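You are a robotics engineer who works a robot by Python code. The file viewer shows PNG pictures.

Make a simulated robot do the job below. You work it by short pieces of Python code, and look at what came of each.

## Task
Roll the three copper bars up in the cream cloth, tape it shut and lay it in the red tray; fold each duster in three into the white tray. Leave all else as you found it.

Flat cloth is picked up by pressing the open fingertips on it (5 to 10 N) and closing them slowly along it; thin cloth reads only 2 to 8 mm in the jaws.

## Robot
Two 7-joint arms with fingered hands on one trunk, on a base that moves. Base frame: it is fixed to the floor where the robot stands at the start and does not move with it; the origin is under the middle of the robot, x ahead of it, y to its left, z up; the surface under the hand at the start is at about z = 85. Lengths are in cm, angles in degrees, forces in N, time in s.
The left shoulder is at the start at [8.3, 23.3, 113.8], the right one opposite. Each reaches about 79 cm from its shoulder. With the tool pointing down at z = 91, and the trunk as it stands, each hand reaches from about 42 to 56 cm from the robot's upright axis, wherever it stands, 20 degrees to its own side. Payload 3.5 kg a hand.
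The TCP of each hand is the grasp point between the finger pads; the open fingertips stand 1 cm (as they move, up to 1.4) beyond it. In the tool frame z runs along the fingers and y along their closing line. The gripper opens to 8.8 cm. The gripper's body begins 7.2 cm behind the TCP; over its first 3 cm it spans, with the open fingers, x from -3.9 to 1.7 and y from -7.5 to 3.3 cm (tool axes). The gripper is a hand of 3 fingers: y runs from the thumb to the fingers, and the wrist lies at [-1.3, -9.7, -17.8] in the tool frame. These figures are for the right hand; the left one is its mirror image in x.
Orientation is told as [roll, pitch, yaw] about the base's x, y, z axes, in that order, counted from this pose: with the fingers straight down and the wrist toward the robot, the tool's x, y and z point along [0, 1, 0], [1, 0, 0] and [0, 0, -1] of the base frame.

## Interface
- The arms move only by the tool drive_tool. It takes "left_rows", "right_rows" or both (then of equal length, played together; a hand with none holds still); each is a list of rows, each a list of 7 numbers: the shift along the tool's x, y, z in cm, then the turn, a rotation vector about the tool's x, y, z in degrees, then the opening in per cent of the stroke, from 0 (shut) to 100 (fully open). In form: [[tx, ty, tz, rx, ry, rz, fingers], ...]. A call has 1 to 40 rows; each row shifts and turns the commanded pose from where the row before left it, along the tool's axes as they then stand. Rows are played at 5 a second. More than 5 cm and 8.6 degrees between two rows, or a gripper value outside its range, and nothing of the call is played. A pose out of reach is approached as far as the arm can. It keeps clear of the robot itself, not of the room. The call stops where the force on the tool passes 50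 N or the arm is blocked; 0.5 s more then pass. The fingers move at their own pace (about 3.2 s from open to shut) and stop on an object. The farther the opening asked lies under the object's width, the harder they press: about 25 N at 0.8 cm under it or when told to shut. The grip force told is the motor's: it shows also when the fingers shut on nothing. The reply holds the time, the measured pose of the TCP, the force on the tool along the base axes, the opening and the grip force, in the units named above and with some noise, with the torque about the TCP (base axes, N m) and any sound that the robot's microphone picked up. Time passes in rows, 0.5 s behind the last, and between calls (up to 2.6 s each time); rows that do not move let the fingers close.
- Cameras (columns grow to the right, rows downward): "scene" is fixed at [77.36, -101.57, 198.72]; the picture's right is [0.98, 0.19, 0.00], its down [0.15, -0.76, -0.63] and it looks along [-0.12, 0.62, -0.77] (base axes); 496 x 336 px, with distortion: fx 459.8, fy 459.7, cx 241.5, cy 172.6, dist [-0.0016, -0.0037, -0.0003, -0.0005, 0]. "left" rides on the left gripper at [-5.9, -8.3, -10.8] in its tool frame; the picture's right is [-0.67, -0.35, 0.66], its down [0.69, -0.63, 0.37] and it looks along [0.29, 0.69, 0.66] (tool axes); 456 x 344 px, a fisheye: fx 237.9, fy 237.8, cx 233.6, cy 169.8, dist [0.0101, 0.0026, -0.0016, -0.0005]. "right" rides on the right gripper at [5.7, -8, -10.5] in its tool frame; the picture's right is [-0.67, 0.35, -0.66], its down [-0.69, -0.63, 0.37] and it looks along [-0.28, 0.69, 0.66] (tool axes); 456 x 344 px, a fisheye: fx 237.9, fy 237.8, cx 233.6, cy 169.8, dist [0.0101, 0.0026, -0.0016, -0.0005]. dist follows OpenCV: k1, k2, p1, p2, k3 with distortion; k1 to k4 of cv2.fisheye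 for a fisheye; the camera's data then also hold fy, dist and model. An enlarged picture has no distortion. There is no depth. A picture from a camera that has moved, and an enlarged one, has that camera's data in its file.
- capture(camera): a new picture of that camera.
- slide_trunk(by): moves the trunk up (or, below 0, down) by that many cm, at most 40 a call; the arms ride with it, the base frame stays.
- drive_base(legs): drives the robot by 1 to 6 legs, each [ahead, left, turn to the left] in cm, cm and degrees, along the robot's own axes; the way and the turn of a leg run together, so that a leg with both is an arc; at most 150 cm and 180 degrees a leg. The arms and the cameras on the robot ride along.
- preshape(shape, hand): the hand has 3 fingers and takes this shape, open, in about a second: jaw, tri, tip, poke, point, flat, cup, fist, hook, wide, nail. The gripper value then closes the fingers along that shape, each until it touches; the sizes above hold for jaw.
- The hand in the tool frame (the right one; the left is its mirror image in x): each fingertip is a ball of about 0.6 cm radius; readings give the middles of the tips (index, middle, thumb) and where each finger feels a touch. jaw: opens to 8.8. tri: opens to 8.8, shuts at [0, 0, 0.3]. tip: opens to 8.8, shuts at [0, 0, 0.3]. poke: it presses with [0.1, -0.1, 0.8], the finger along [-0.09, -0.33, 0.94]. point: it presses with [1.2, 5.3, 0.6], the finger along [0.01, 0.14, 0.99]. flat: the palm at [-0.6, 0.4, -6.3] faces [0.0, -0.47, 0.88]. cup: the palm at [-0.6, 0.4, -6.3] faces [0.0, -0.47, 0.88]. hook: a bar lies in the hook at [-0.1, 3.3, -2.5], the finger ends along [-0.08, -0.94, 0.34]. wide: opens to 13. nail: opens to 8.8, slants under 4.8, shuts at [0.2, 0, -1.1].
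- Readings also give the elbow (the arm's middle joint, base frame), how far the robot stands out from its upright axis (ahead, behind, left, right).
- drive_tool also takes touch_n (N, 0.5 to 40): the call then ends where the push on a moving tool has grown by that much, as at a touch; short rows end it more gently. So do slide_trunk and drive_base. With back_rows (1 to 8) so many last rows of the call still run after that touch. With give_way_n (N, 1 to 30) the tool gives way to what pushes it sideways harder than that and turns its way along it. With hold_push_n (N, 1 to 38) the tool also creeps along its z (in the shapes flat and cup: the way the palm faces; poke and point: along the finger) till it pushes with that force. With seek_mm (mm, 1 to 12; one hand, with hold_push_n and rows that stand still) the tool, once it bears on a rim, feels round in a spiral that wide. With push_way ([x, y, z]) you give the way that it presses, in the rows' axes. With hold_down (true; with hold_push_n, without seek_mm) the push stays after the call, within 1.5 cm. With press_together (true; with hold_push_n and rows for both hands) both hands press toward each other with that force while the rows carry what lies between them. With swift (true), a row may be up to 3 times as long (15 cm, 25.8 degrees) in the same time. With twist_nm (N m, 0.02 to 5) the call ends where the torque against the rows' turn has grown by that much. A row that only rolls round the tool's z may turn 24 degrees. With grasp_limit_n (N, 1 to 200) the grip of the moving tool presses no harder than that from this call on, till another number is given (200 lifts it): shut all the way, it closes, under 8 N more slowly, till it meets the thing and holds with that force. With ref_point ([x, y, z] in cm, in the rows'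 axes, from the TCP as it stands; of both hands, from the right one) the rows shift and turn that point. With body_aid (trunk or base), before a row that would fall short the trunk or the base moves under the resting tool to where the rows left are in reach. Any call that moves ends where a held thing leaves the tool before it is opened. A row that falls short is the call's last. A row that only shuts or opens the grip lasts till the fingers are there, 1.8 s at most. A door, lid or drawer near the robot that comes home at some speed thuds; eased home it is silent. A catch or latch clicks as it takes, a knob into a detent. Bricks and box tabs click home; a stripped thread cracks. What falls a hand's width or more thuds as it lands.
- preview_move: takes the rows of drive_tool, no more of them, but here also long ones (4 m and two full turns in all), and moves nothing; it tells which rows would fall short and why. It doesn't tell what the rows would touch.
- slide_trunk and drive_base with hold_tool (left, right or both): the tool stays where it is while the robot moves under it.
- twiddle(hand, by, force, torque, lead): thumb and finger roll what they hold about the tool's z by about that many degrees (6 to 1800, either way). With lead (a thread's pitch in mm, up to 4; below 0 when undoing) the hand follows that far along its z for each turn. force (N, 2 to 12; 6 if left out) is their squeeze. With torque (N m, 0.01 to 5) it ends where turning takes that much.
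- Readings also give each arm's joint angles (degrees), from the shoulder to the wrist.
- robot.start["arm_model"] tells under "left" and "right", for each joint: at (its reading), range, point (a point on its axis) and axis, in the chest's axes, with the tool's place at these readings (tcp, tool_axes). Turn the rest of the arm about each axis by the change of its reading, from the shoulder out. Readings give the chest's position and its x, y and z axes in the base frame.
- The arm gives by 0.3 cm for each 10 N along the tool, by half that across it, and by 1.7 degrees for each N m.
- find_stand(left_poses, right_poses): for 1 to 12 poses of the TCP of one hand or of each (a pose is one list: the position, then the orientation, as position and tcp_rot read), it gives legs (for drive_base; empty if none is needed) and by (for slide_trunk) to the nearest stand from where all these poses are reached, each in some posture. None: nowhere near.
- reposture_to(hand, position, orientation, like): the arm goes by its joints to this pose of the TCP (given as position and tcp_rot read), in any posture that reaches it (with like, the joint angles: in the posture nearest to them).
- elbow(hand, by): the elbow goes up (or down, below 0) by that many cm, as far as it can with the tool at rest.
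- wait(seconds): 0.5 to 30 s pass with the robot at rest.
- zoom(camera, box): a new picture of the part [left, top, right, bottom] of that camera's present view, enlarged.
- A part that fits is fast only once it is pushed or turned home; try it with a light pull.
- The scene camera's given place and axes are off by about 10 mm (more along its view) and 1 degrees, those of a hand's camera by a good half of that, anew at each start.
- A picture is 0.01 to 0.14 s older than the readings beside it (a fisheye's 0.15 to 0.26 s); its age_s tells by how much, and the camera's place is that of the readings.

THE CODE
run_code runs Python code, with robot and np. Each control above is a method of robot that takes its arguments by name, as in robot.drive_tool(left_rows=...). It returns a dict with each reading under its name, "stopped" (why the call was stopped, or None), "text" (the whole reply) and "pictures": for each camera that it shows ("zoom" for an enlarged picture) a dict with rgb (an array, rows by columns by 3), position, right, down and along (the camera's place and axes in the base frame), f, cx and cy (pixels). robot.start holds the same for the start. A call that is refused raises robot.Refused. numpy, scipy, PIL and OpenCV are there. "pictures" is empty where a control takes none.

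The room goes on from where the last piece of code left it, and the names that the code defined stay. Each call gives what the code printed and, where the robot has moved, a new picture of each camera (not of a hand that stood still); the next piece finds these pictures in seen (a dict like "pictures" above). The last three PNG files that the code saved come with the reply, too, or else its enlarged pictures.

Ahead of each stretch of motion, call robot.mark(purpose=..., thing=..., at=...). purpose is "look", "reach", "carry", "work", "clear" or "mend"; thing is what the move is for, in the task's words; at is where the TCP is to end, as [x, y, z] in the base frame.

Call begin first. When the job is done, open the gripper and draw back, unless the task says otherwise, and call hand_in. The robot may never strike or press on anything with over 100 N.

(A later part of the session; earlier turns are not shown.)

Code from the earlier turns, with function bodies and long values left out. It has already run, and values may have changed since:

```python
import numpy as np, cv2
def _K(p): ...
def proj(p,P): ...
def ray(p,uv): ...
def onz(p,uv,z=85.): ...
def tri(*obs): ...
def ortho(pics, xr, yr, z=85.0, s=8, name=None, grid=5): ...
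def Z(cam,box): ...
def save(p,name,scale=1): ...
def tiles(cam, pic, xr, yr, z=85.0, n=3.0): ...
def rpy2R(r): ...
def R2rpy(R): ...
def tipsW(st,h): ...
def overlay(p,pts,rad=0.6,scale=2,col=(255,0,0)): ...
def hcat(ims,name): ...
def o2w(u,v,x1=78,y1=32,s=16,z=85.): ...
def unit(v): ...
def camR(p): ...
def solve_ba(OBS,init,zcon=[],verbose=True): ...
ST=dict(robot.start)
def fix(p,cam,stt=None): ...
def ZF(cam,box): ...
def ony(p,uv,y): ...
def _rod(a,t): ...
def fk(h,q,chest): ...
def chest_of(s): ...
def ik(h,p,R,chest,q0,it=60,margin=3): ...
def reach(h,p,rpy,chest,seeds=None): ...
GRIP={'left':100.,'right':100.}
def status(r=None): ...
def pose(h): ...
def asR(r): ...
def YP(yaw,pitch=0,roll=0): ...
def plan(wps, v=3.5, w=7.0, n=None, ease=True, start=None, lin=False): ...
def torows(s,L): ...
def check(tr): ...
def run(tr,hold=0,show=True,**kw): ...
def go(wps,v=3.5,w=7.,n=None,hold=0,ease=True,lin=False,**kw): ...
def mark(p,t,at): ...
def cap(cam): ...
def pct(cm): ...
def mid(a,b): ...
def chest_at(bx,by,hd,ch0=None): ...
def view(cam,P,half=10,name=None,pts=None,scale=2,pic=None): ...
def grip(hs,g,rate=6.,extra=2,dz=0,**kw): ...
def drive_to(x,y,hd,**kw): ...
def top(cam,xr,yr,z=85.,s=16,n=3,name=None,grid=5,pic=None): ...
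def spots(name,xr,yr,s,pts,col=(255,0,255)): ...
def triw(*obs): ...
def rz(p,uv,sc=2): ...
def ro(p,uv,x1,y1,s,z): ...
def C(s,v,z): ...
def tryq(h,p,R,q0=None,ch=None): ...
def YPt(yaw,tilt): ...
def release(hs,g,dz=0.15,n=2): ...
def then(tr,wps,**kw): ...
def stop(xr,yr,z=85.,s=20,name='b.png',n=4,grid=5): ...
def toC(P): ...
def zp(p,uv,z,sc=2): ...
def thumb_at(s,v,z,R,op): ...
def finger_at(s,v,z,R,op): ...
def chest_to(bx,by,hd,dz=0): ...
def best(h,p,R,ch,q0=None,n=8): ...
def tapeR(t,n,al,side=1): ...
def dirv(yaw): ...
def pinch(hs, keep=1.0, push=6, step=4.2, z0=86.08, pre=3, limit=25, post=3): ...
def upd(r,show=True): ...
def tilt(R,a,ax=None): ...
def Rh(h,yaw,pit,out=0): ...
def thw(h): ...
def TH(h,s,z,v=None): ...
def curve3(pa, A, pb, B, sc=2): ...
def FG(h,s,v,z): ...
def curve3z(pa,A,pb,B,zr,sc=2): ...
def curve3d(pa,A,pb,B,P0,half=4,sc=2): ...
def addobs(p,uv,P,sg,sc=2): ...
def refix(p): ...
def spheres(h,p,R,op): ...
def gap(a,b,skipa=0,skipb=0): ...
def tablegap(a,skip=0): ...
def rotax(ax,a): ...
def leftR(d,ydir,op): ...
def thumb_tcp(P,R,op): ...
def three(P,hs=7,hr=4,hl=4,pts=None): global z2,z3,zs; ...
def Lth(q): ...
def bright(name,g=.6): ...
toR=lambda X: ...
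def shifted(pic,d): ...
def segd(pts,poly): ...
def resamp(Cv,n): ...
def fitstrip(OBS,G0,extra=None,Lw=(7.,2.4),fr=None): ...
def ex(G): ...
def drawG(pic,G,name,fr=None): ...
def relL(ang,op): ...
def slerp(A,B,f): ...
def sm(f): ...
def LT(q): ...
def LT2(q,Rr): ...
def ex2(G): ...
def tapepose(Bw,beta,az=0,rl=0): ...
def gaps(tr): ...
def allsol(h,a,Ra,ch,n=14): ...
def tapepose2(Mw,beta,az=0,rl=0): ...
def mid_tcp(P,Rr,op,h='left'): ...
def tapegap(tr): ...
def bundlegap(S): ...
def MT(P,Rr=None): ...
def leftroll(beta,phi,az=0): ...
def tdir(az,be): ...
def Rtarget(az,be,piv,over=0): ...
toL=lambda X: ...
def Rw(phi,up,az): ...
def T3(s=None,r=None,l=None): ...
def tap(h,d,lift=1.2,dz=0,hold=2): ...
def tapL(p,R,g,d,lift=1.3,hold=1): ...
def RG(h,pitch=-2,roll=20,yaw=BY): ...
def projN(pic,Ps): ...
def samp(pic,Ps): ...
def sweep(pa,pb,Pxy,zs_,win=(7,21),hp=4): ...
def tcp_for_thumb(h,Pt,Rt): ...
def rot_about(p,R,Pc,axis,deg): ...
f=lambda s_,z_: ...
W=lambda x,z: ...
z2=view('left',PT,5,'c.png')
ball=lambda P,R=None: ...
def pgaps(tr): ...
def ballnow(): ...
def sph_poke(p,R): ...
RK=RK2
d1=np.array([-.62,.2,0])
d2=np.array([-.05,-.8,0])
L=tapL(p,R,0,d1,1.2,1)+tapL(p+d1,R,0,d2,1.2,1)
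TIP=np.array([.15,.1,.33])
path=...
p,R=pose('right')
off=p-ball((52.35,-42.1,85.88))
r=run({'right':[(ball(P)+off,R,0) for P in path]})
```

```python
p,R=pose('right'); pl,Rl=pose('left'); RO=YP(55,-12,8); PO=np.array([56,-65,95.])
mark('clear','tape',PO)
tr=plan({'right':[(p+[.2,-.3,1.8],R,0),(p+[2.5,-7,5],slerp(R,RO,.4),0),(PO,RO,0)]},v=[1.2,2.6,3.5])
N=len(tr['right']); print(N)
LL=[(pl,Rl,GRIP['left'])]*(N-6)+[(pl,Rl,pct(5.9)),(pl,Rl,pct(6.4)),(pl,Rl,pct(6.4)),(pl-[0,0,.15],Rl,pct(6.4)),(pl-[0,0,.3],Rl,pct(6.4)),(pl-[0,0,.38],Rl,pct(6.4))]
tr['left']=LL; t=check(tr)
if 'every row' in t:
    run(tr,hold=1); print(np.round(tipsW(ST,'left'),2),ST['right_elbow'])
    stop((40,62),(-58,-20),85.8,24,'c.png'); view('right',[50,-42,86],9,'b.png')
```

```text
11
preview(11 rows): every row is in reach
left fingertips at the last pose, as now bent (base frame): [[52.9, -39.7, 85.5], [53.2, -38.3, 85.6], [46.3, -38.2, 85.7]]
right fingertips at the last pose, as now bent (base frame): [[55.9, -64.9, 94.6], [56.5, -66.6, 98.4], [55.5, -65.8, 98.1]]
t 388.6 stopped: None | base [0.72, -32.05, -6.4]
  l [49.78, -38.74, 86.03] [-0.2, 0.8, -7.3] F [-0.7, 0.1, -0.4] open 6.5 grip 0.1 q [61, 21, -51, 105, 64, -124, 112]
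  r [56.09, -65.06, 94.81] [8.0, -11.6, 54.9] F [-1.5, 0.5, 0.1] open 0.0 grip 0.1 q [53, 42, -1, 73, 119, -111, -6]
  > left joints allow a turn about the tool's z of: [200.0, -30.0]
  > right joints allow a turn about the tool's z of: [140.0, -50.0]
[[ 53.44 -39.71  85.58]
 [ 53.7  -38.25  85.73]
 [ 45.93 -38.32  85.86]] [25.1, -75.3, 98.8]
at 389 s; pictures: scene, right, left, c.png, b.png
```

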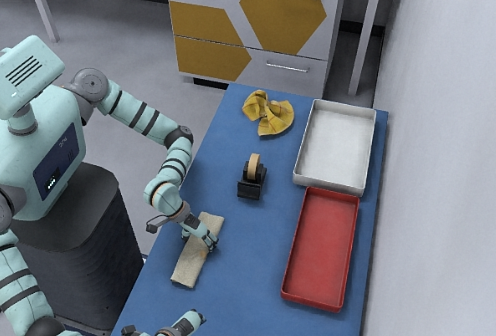

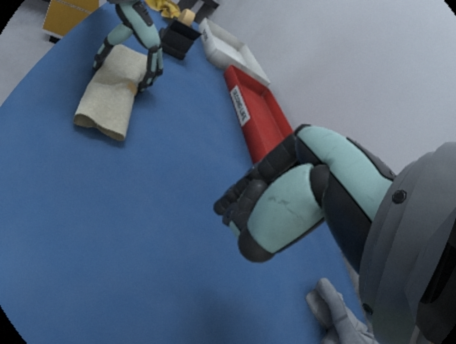

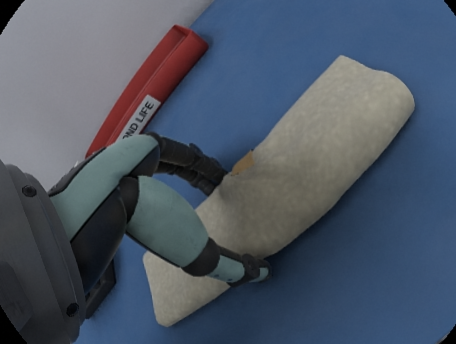

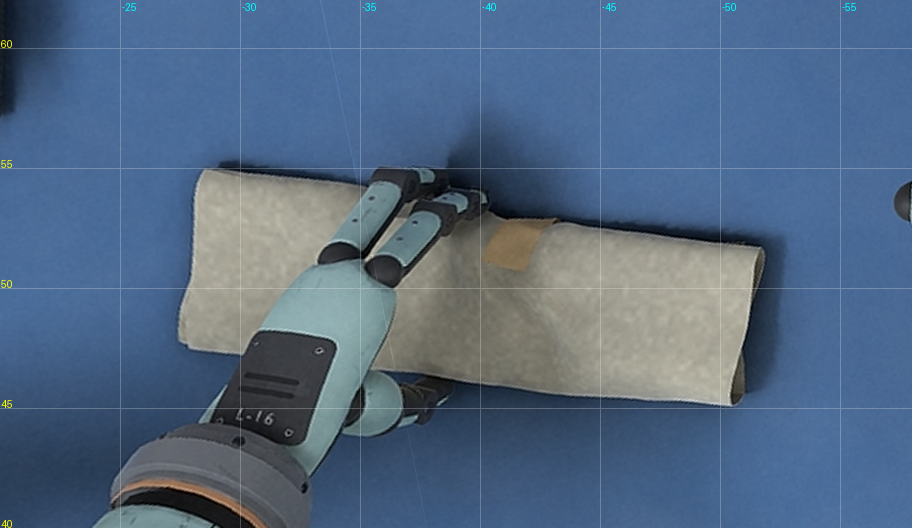

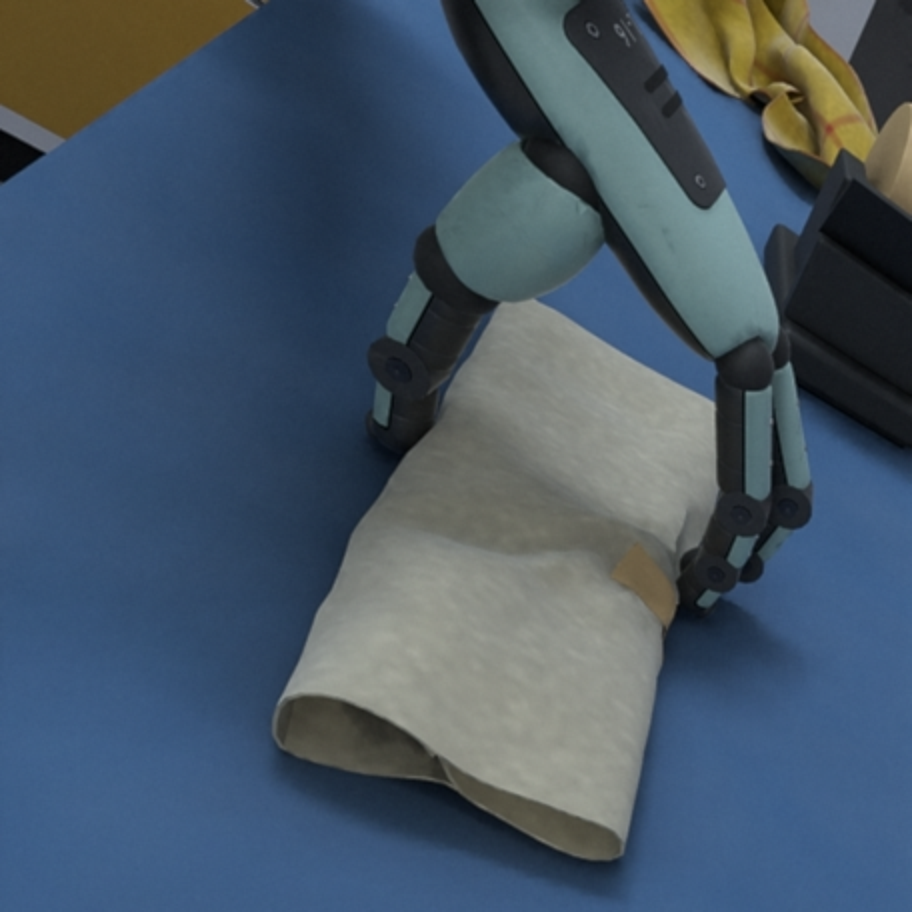

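```python
pl,Rl=pose('left')
r=run({'left':[(pl-[0,0,.05],Rl,pct(o)) for o in (6.0,5.5,5.0,4.6,4.6,4.6)]},grasp_limit_n=14)
print([np.round(q,2) for q in tipsW(ST,'left')])
if 5.3<ST['left_opening']<6.2:
    pl,Rl=pose('left'); mark('carry','taped bundle',[84,-30.5,86.6])
    r=go({'left':[(pl+[0,0,1.5],Rl,None),(pl+[2.5,0.5,7],Rl,None)]},v=[.5,1.3])
    pl,Rl=pose('left'); print([np.round(q,2) for q in tipsW(ST,'left')])
    three(pl+[0,-3,-1.5],15,10,11)
```

```text
t 390.3 stopped: None | base [0.72, -32.05, -6.4]
  l [49.81, -38.76, 86.01] [-0.1, 0.6, -7.3] F [0.4, 0.0, 0.1] open 5.73 grip 14.0 q [61, 21, -52, 105, 64, -124, 112]
  r [56.1, -65.04, 94.81] [8.0, -11.6, 54.9] F [-1.2, 1.0, -0.3] open 0.0 grip 0.1 q [53, 42, -1, 74, 119, -111, -6]
  > left_touch: [[-0.5, 3.03, 0.25], [0.82, 3.63, 0.87], -]
  > left joints allow a turn about the tool's z of: [200.0, -30.0]
[array([ 53.26, -39.75,  85.68]), array([ 53.57, -38.23,  85.63]), array([ 46.33, -38.24,  85.81])]
t 392.7 stopped: None | base [0.72, -32.05, -6.4]
  l [52.35, -38.28, 92.94] [-0.1, 0.8, -7.3] F [0.1, -0.7, -4.5] open 5.8 grip 14.2 q [68, 21, -44, 103, 76, -132, 113]
  r [56.11, -64.99, 94.79] [8.0, -11.6, 54.9] F [-0.3, 0.9, -0.2] open 0.0 grip 0.1 q [53, 42, -1, 74, 119, -111, -6]
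  > left_touch: [[-0.51, 3.02, 0.41], -, -]
  > left joints allow a turn about the tool's z of: [160.0, -30.0]
[array([ 55.8 , -39.27,  92.6 ]), array([ 56.11, -37.75,  92.55]), array([ 48.86, -37.76,  92.75])]
at 393 s; pictures: scene, left, a.png, b.png, c.png
```

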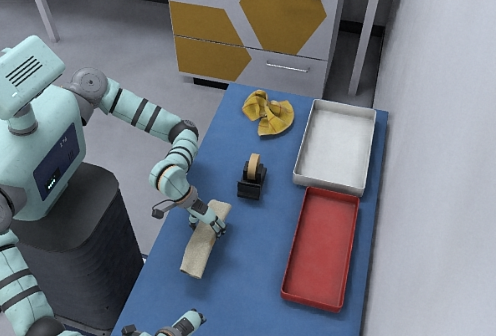

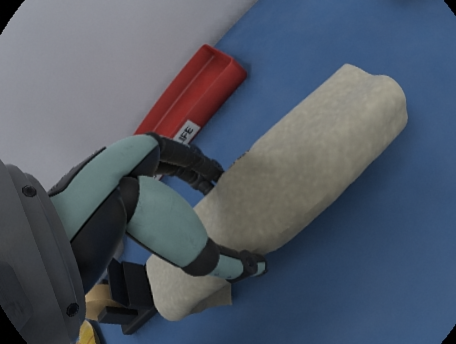

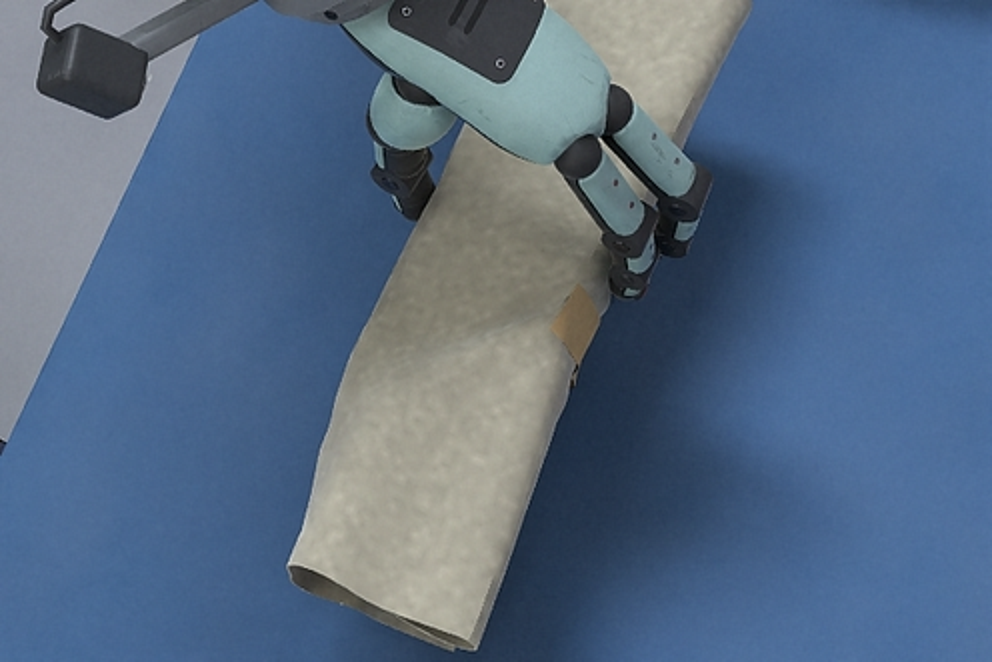

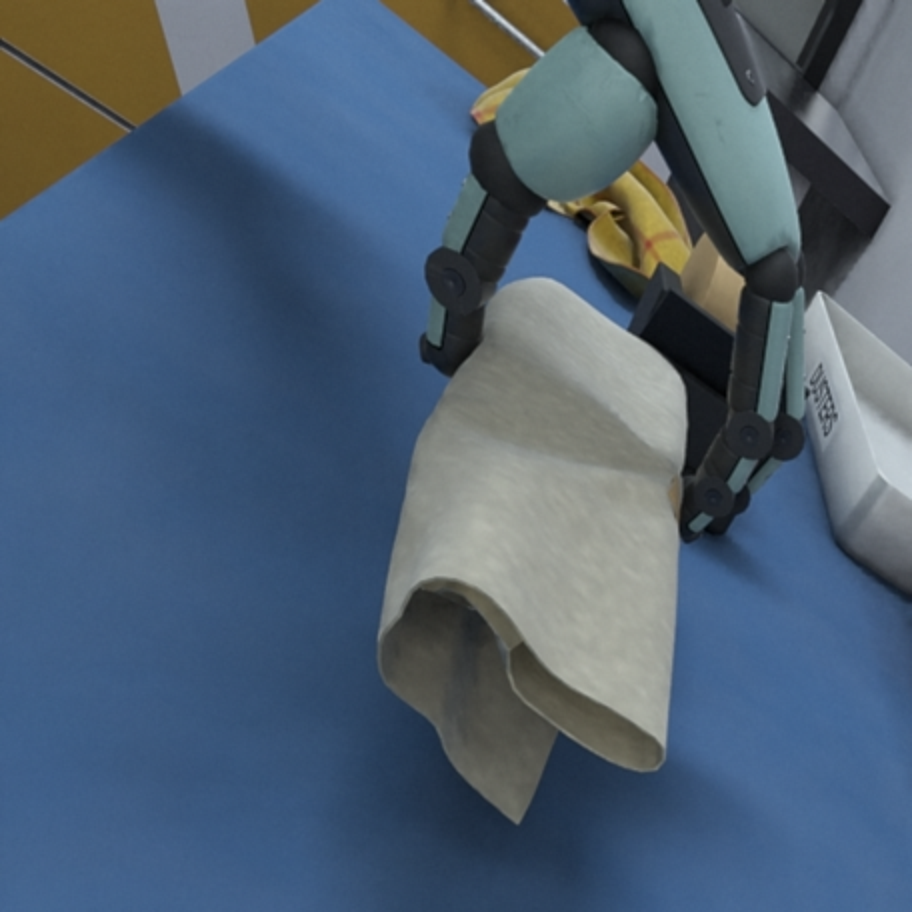

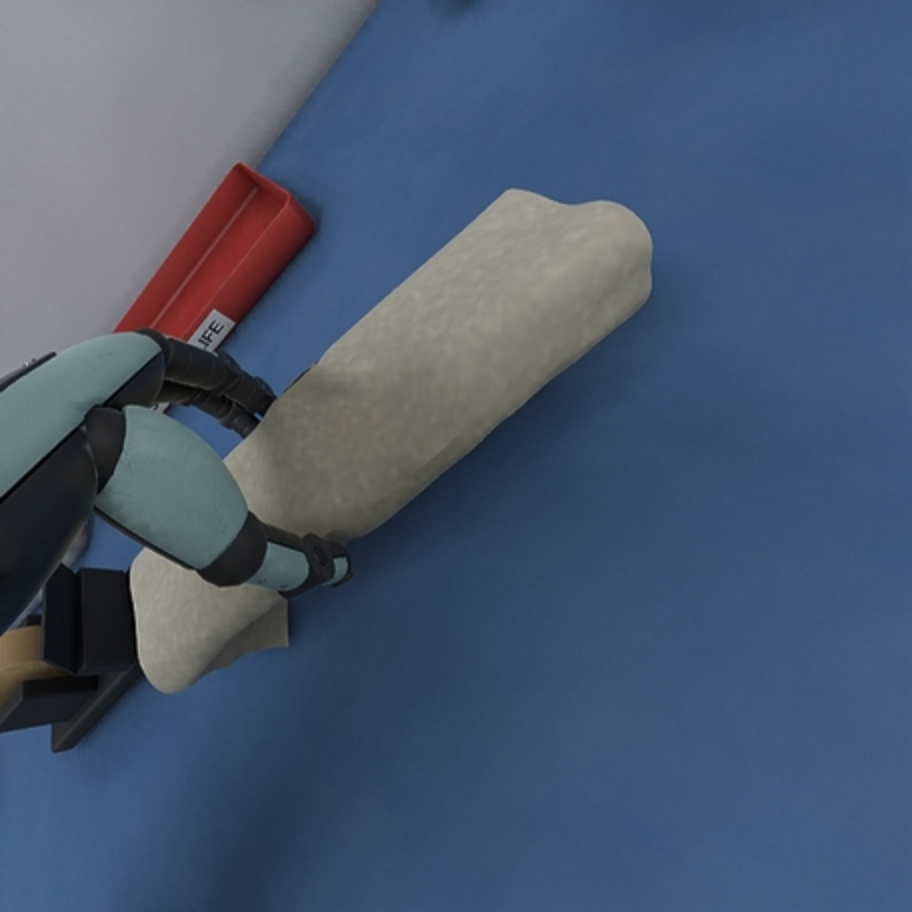

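```python
print(T3(r=(519,823),s=(455,650))); print([np.round(zp(z2,(287,645),z),1) for z in (85.3,86.5,88)])
view('scene',[55,-41,92.3],4,'a.png')
stop((70,100),(-56,-8),85.5,18,'b.png'); stop((70,100),(-56,-8),88,18,'c.png')
```

```text
(array([ 52.79, -49.46,  86.99]), array([0.04, 0.04]))
[array([ 51.3, -29.1,  85.3]), array([ 50.8, -30. ,  86.5]), array([ 50.1, -31.2,  88. ])]
at 393 s; pictures: a.png, b.png, c.png
```

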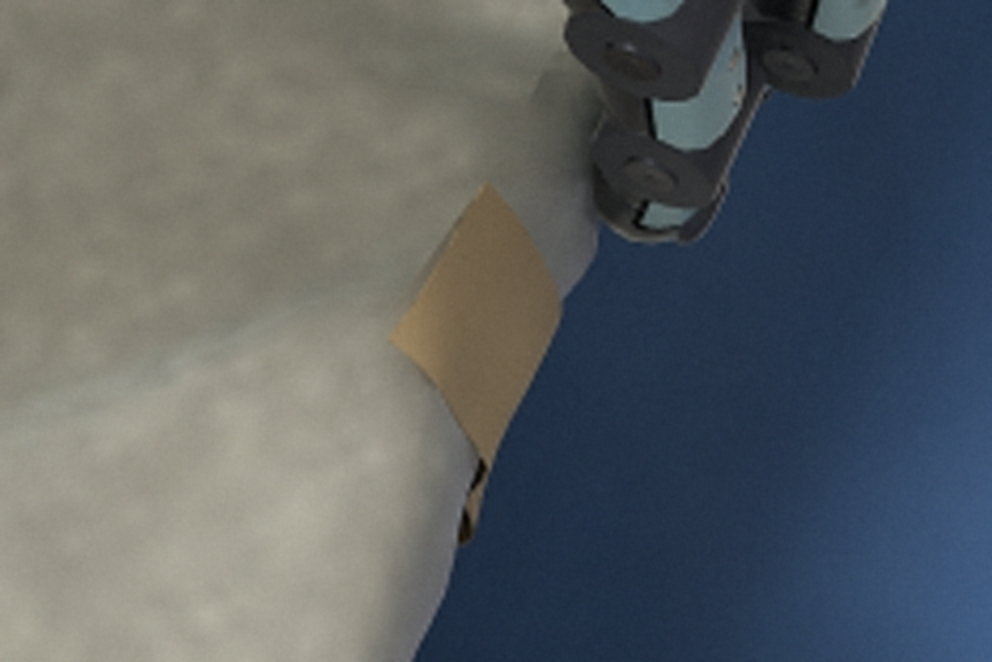

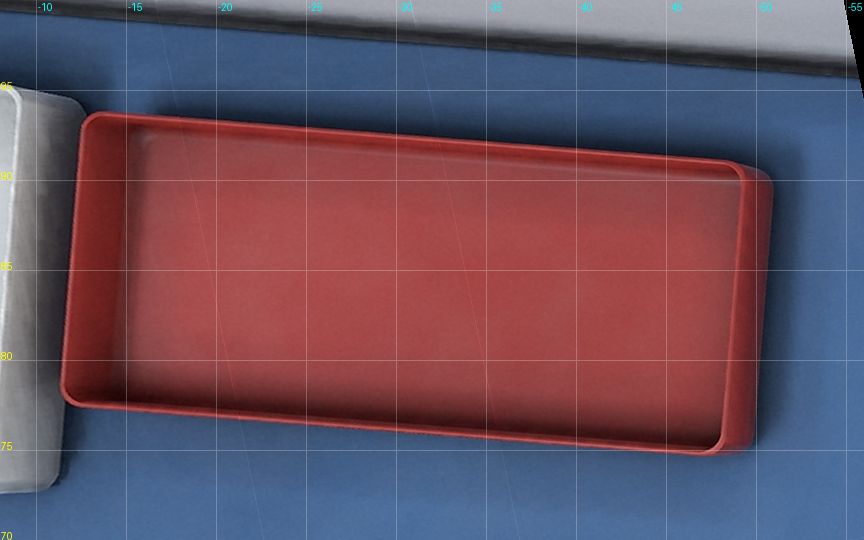

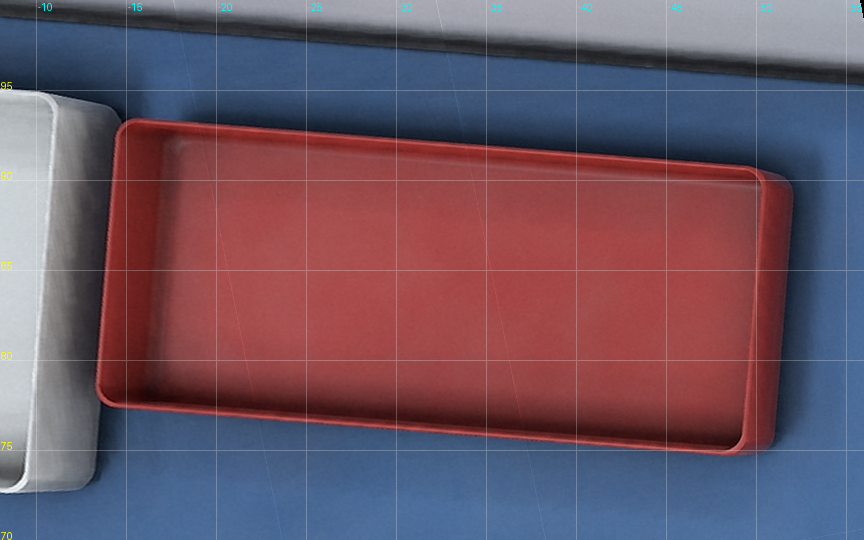

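```python
for b in [(14,-44,-4.3),(14,-48,-4.3)]:
    ch=chest_to(*b)
    for P,pt in [((89.3,-31,93.5),-12),((86,-30.8,90),-6),((82.3,-30.5,86.4),0.8),((78,-38,97.5),-8)]:
        print(b,P,best('left',np.array(P,float),YP(-4.3,pt,0),ch))
    for P,o in [((54,-79,99),(-30,10,0)),((41,-79,86),(-45,0,0)),((50,-92,86),(-45,0,0))]:
        print(b,P,best('right',np.array(P,float),YP(*o),ch))
```

```text
(14, -44, -4.3) (89.3, -31, 93.5) (array([ 73.,  34., -37.,  62.,  53., -72.,  54.]), np.float64(0.0), array([ 52., -15., 104.]))
(14, -44, -4.3) (86, -30.8, 90) (array([ 68.,  35., -36.,  68.,  56., -78.,  58.]), np.float64(0.02), array([ 51., -13., 102.]))
(14, -44, -4.3) (82.3, -30.5, 86.4) (array([ 64.,  36., -36.,  73.,  61., -85.,  61.]), np.float64(0.0), array([ 50., -12., 100.]))
(14, -44, -4.3) (78, -38, 97.5) (array([  69.,   34.,  -35.,   92.,   63., -107.,   82.]), np.float64(0.02), array([ 51., -14., 102.]))
(14, -44, -4.3) (54, -79, 99) (array([  47.,   83.,  -21.,  130.,  112., -121.,  120.]), np.float64(0.0), array([ 29., -97., 112.]))
(14, -44, -4.3) (41, -79, 86) (array([-63., 133.,  43., 141.,  72., -85., 158.]), np.float64(4.28), array([ 31., -93., 123.]))
(14, -44, -4.3) (50, -92, 86) (array([   1.,   52.,   14.,  128.,   66., -117.,   95.]), np.float64(0.0), array([ 16., -93.,  94.]))
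(14, -48, -4.3) (89.3, -31, 93.5) (array([ 70.,  38., -34.,  64.,  55., -70.,  50.]), np.float64(0.0), array([ 51., -16., 104.]))
(14, -48, -4.3) (86, -30.8, 90) (array([ 65.,  39., -34.,  69.,  59., -77.,  54.]), np.float64(0.0), array([ 50., -15., 102.]))
(14, -48, -4.3) (82.3, -30.5, 86.4) (array([ 61.,  40., -34.,  74.,  63., -84.,  57.]), np.float64(0.01), array([ 49., -14., 100.]))
(14, -48, -4.3) (78, -38, 97.5) (array([  65.,   39.,  -32.,   95.,   65., -105.,   79.]), np.float64(0.0), array([ 50., -15., 102.]))
(14, -48, -4.3) (54, -79, 99) (array([  58.,   79.,  -31.,  133.,  115., -127.,  132.]), np.float64(0.0), array([  32., -100.,  112.]))
(14, -48, -4.3) (41, -79, 86) (array([ -63.,  138.,   62.,  141.,   83., -102.,  169.]), np.float64(4.71), array([ 33., -95., 124.]))
(14, -48, -4.3) (50, -92, 86) (array([   4.,   50.,    7.,  133.,   67., -126.,  105.]), np.float64(0.0), array([ 18., -96.,  93.]))
at 393 s; pictures: none, as the robot has not moved
```

```python
mark('carry','taped bundle',[89,-31,94])
drive_to(11.5,-44,-4.3)
pl,Rl=pose('left'); print(pl)
tr=plan({'left':[(np.array([68.5,-45,97.3]),YP(-4.3,-2,0),None),(np.array([80,-35,97.8]),YP(-4.3,-7,0),None),(np.array([88,-31.2,96.5]),YP(-4.3,-10,0),None),(np.array([89,-31,94]),YP(-4.3,-10,0),None)]},v=[2,2.6,2.2,1.2])
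t=check(tr)
if 'every row' in t and ST['left_opening']>5.3:
    run(tr,hold=1); pl,Rl=pose('left'); three(pl+[-3,-1,-4],18,14,14)
```

```text
t 398.6 stopped: None | base [11.34, -44.47, -4.3]
  l [63.43, -48.46, 92.92] [-0.1, 0.8, -5.4] F [-0.5, 0.5, -3.2] open 5.77 grip 13.8 q [68, 21, -44, 104, 76, -132, 113]
  r [68.08, -75.08, 94.75] [8.1, -11.6, 56.8] F [-0.5, -0.6, 0.3] open 0.0 grip 0.1 q [53, 42, -1, 74, 119, -111, -6]
  > left_touch: [[-0.49, 2.99, 0.41], -, -]
[ 63.43 -48.46  92.92]
preview(18 rows): every row is in reach
left fingertips at the last pose, as now bent (base frame): [[92.4, -31.7, 94.3], [92.6, -30.2, 94.4], [85.6, -30.7, 93.2]]
t 403.7 stopped: stopped in row 19 (left hand): the held thing left the tool; the commanded pose is now the measured one | base [11.33, -44.45, -4.3]
  l [88.96, -30.92, 94.08] [-0.2, -10.2, -4.3] F [-1.1, -0.3, 0.0] open 4.13 grip 0.0 q [76, 31, -34, 52, 54, -71, 48]
  r [68.04, -74.99, 94.78] [8.0, -11.6, 56.8] F [0.9, -2.0, -1.9] open 0.0 grip 0.0 q [53, 42, -1, 74, 119, -111, -6]
  > left joints allow a turn about the tool's z of: [40.0, -50.0]
  > stopped in row 19 (left hand): the held thing left the tool; the commanded pose is now the measured one
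at 404 s; pictures: scene, right, left, a.png, b.png, c.png
```

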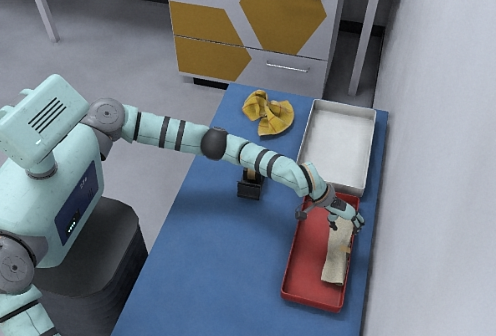

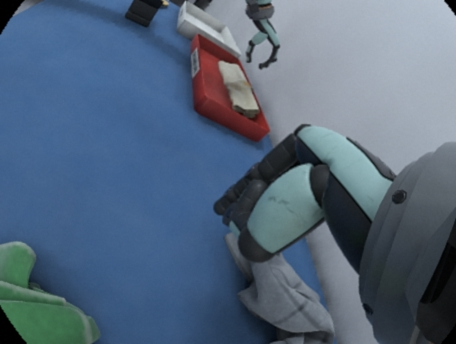

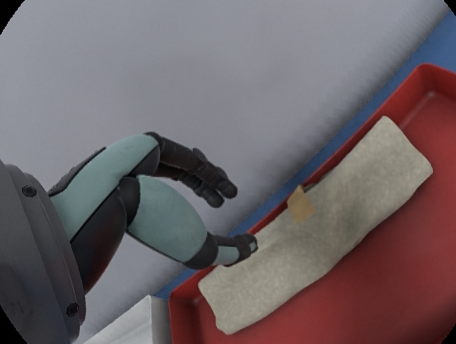

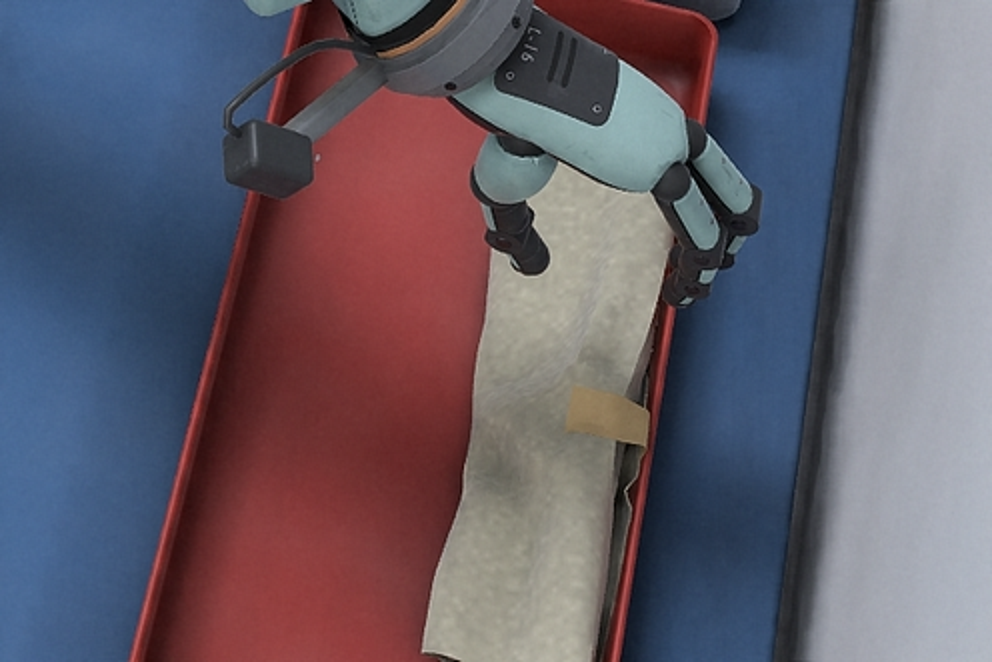

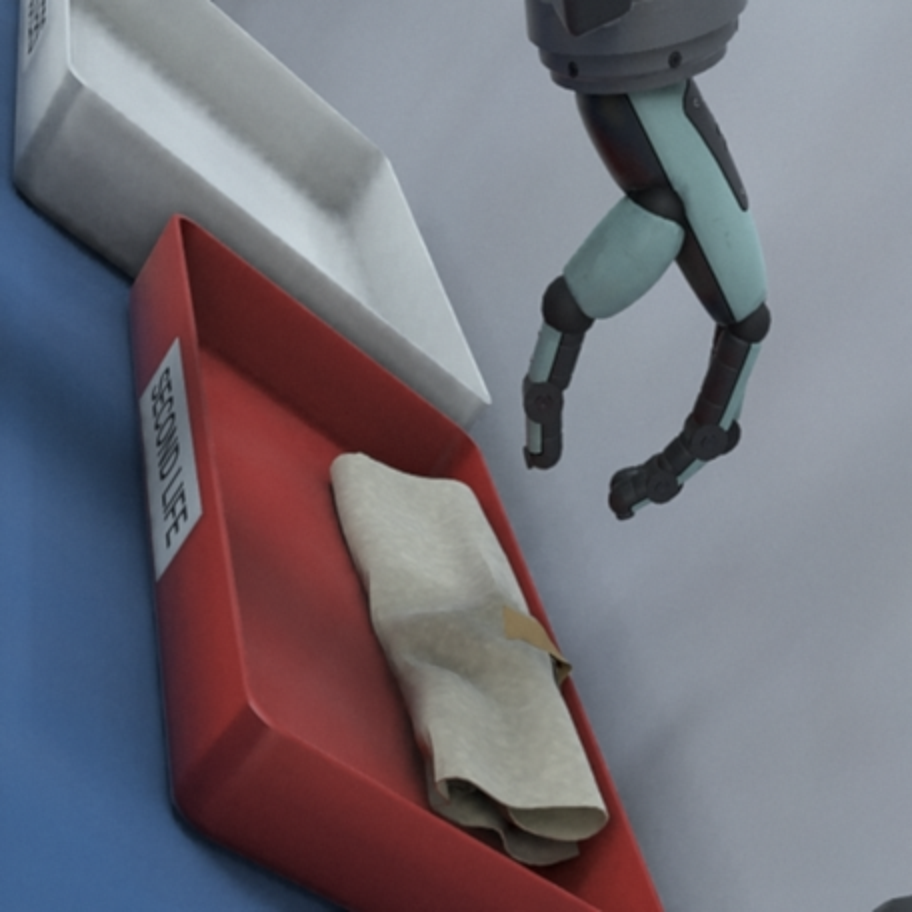

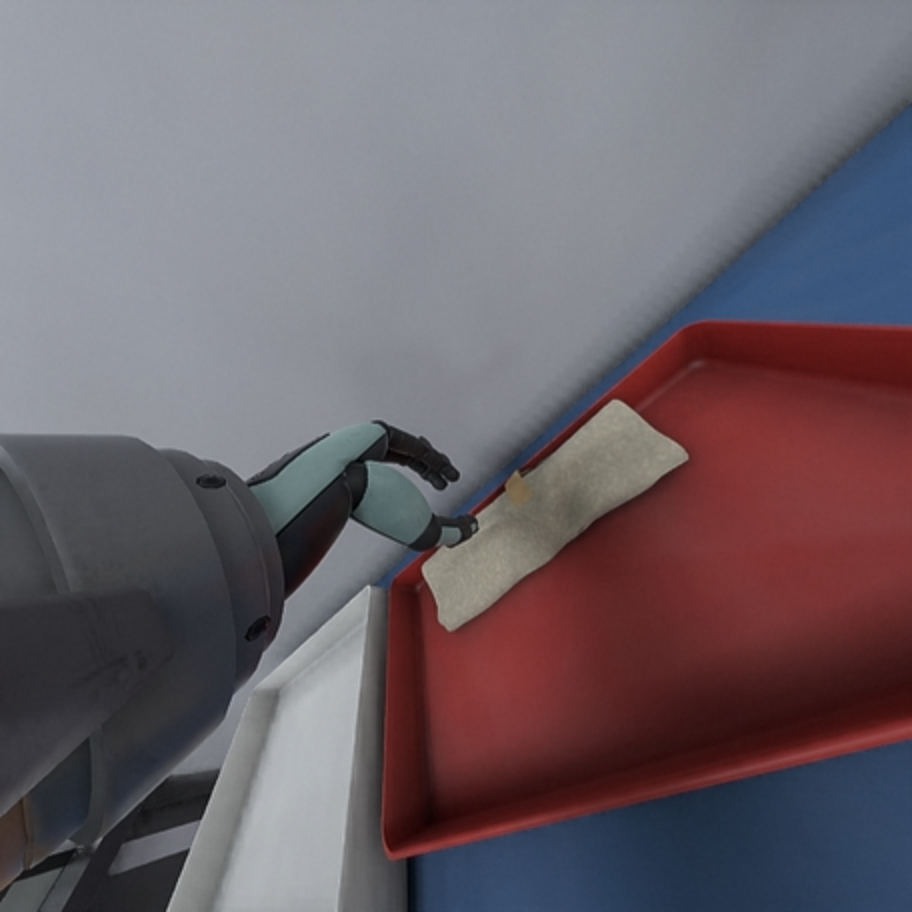

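```python
print(ST['text'][-400:])
three(np.array([90,-33.5,87]),7,6,6)
```

```text
turn about the tool's z of: [40.0, -50.0]
trunk travel left (down, up): [-20.3, 25.2]
robot x, y, heading: [11.33, -44.45, -4.3]
stands out: [82.0, 25.0, 38.0, 47.0]
chest position: [13.75, -44.5, 112.44]
chest axes: [[0.982, -0.0775, -0.172], [0.0787, 0.9969, 0.0006], [0.1714, -0.0141, 0.9851]]
stopped in row 19 (left hand): the held thing left the tool; the commanded pose is now the measured one
at 404 s; pictures: a.png, b.png, c.png
```

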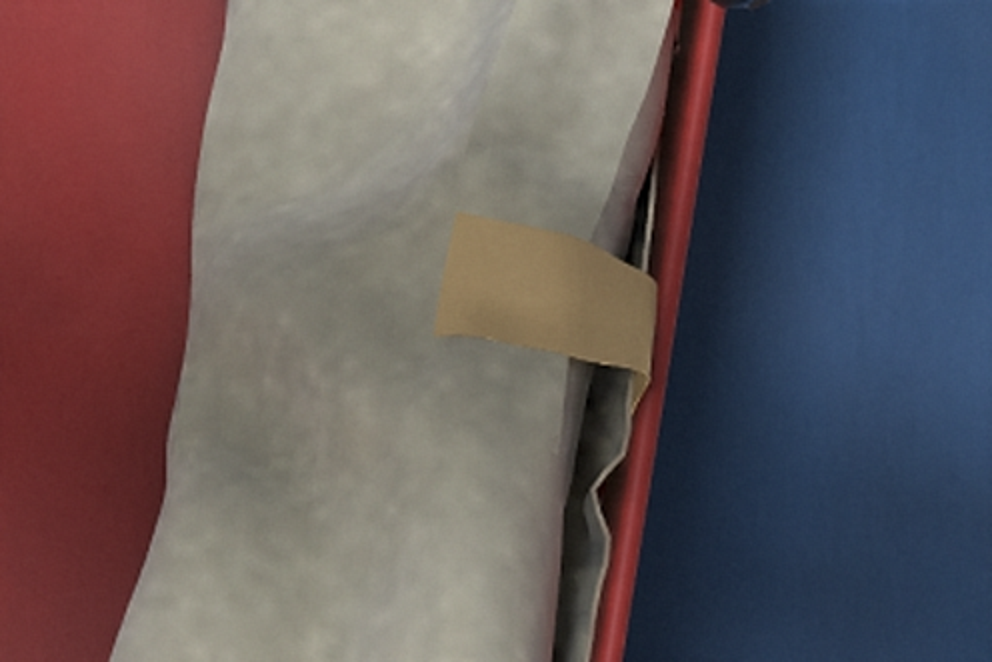

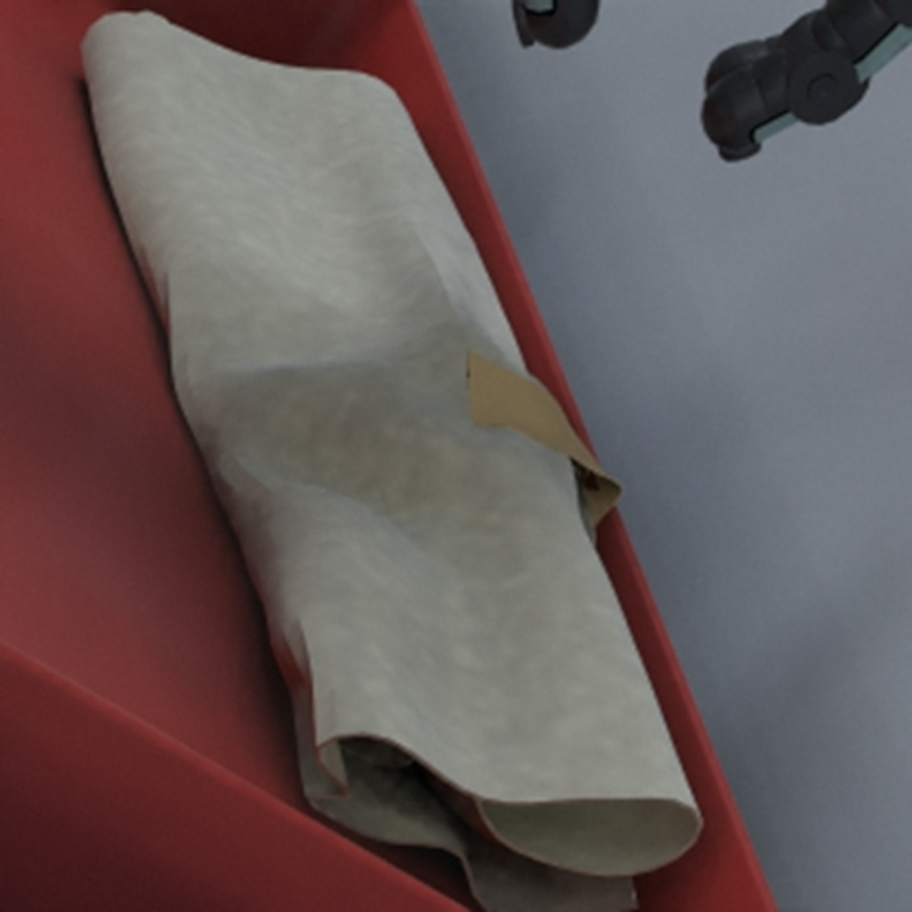

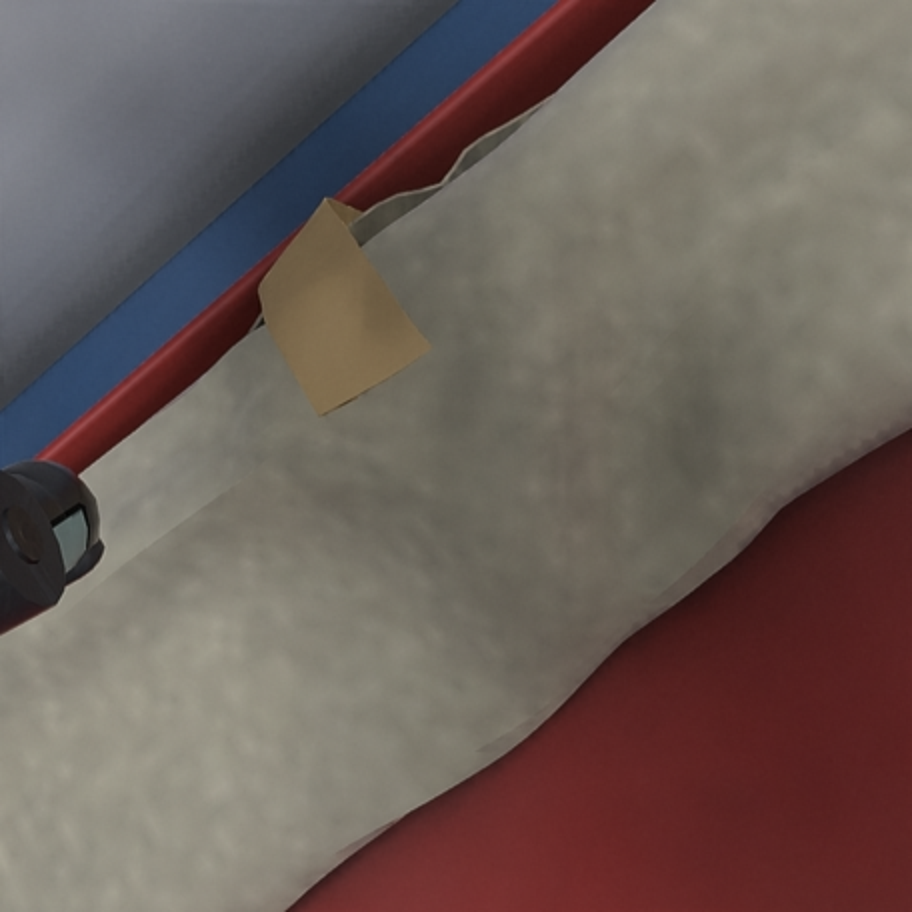

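```python
stop((70,100),(-56,-8),86.5,20,'a.png'); view('right',[88,-42,86.5],5,'b.png'); view('scene',[88,-43,86.5],6,'c.png')
```

```text
at 404 s; pictures: a.png, b.png, c.png
```

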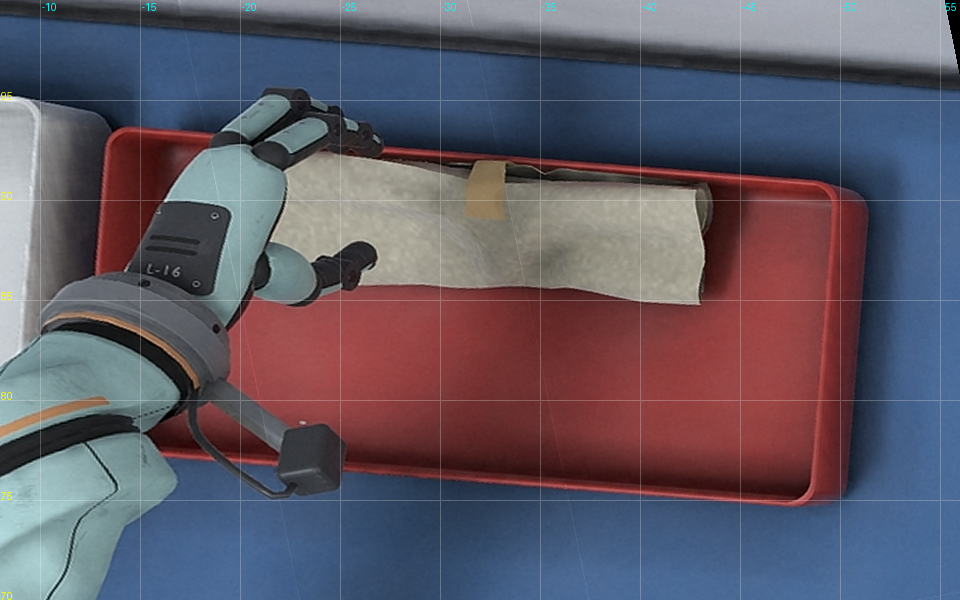

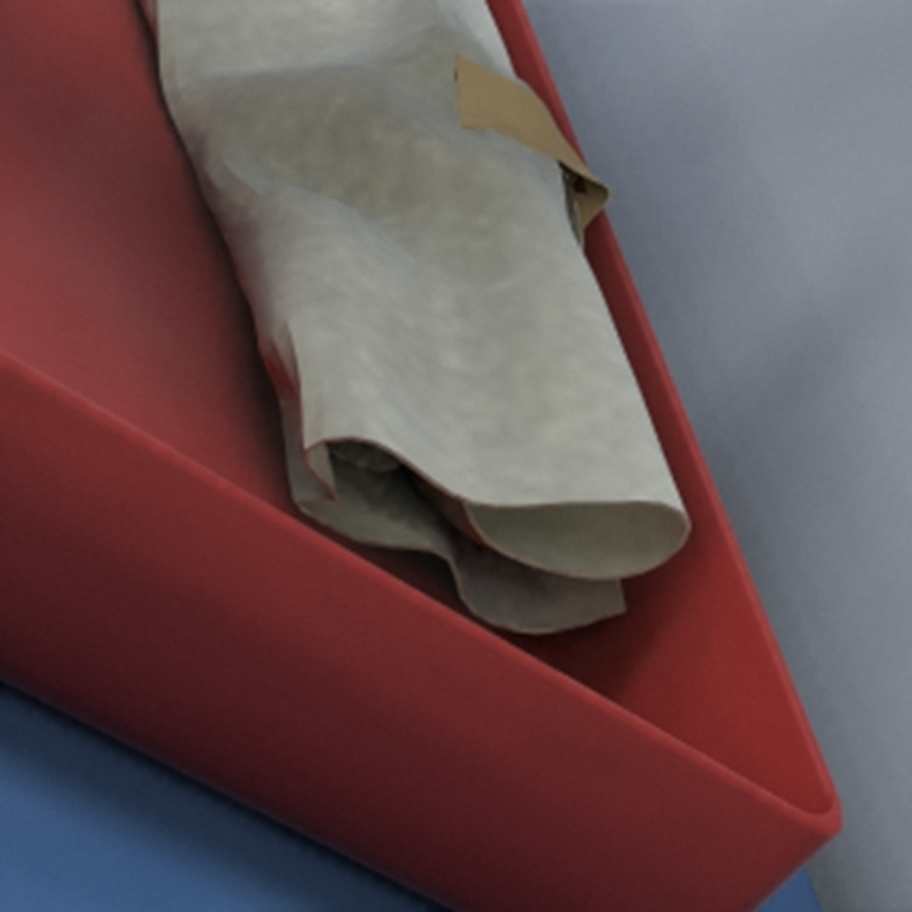

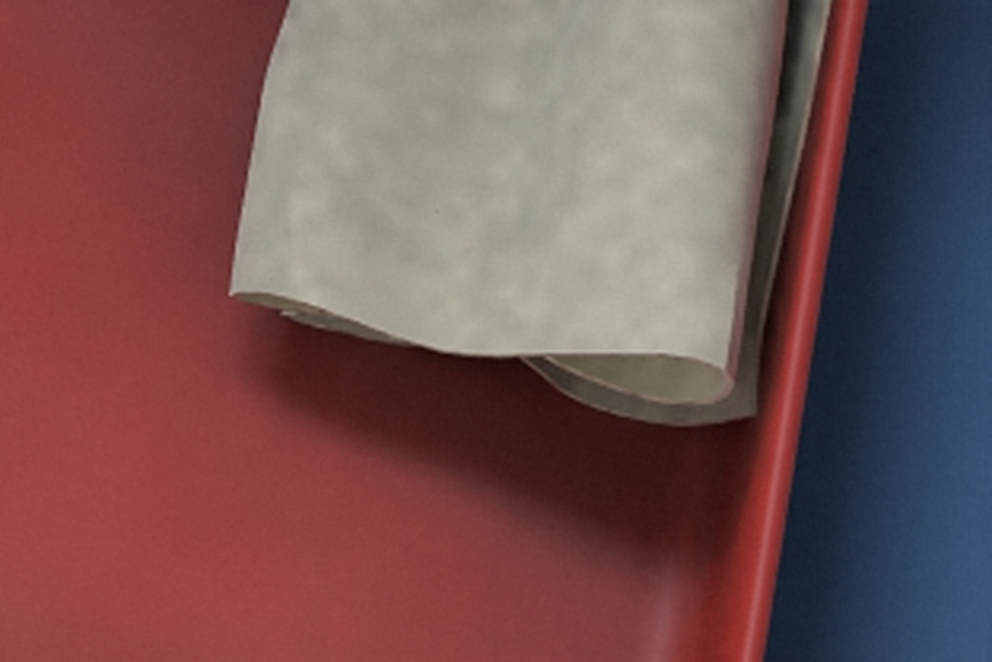

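```python
for k in [dict(s=(436,336),r=(474,423),l=(432,348)),dict(s=(458,214),r=(471,352),l=(322,416)),dict(s=(647,372),r=(621,491),l=(326,198)),dict(s=(657,282),l=(259,291)),dict(s=(595,490),l=(442,185))]:
    X,e=T3(**k); print(k,np.round(X,2),np.round(e,2))
za=view('scene',[88.5,-36,87],6); zb=view('left',[88.5,-36,87],6.5); zc=view('right',[88.5,-38,87],6)
xs=np.arange(84,93,.07); ys=np.arange(-44,-29,.07)
Pxy=np.stack(np.broadcast_arrays(xs[:,None],ys[None,:],0*xs[:,None]),-1)
H,Q=sweep(za,zb,Pxy,np.arange(85.2,89.5,.05),win=(13,25),hp=7)
for y0 in (-31.5,-34,-36,-38,-40):
    j=np.argmin(abs(ys-y0)); print(y0,[(round(float(xs[i]),1),round(float(H[i,j]),1),round(float(Q[i,j]),1)) for i in range(22,112,10)])
view('left',[88.5,-23,86.5],7,'a.png')
```

```text
{'s': (436, 336), 'r': (474, 423), 'l': (432, 348)} [ 88.86 -34.69  88.53] [0.12 0.12 0.14]
{'s': (458, 214), 'r': (471, 352), 'l': (322, 416)} [ 89.01 -32.96  88.89] [0.14 0.11 0.13]
{'s': (647, 372), 'r': (621, 491), 'l': (326, 198)} [ 91.64 -35.05  89.08] [0.17 0.17 0.18]
{'s': (657, 282), 'l': (259, 291)} [ 91.65 -33.36  88.87] [0.03 0.03]
{'s': (595, 490), 'l': (442, 185)} [ 91.07 -36.45  88.41] [0.04 0.04]
-31.5 [(85.5, 85.8, 0.9), (86.2, 85.9, 1.0), (86.9, 86.7, 0.8), (87.6, 86.3, 0.6), (88.3, 89.4, 0.6), (89.0, 89.4, 0.1), (89.7, 89.4, 0.3), (90.4, 89.0, 1.0), (91.1, 89.0, 0.8)]
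-34 [(85.5, 85.9, 1.0), (86.2, 85.9, 0.9), (86.9, 88.3, 0.8), (87.6, 88.5, 0.8), (88.3, 88.3, 0.8), (89.0, 89.3, 0.7), (89.7, 89.4, 0.9), (90.4, 89.1, 0.8), (91.1, 89.1, 0.7)]
-36 [(85.5, 86.1, 0.9), (86.2, 86.4, 1.0), (86.9, 87.1, 0.6), (87.6, 88.4, 0.6), (88.3, 89.1, 0.8), (89.0, 89.3, 0.8), (89.7, 89.3, 0.9), (90.4, 89.0, 0.8), (91.1, 89.4, 0.6)]
-38 [(85.5, 86.5, 1.0), (86.2, 86.4, 0.9), (86.9, 87.8, 0.8), (87.6, 87.8, 0.7), (88.3, 88.9, 0.5), (89.0, 89.3, 1.0), (89.7, 89.1, 0.9), (90.4, 88.8, 0.8), (91.1, 89.1, 0.8)]
-40 [(85.5, 86.7, 1.0), (86.2, 85.2, 0.9), (86.9, 87.8, 0.7), (87.6, 87.9, 0.7), (88.3, 88.8, 0.7), (89.0, 89.4, 0.9), (89.7, 89.0, 0.9), (90.4, 88.8, 0.9), (91.1, 89.3, 0.6)]
at 404 s; pictures: a.png
```

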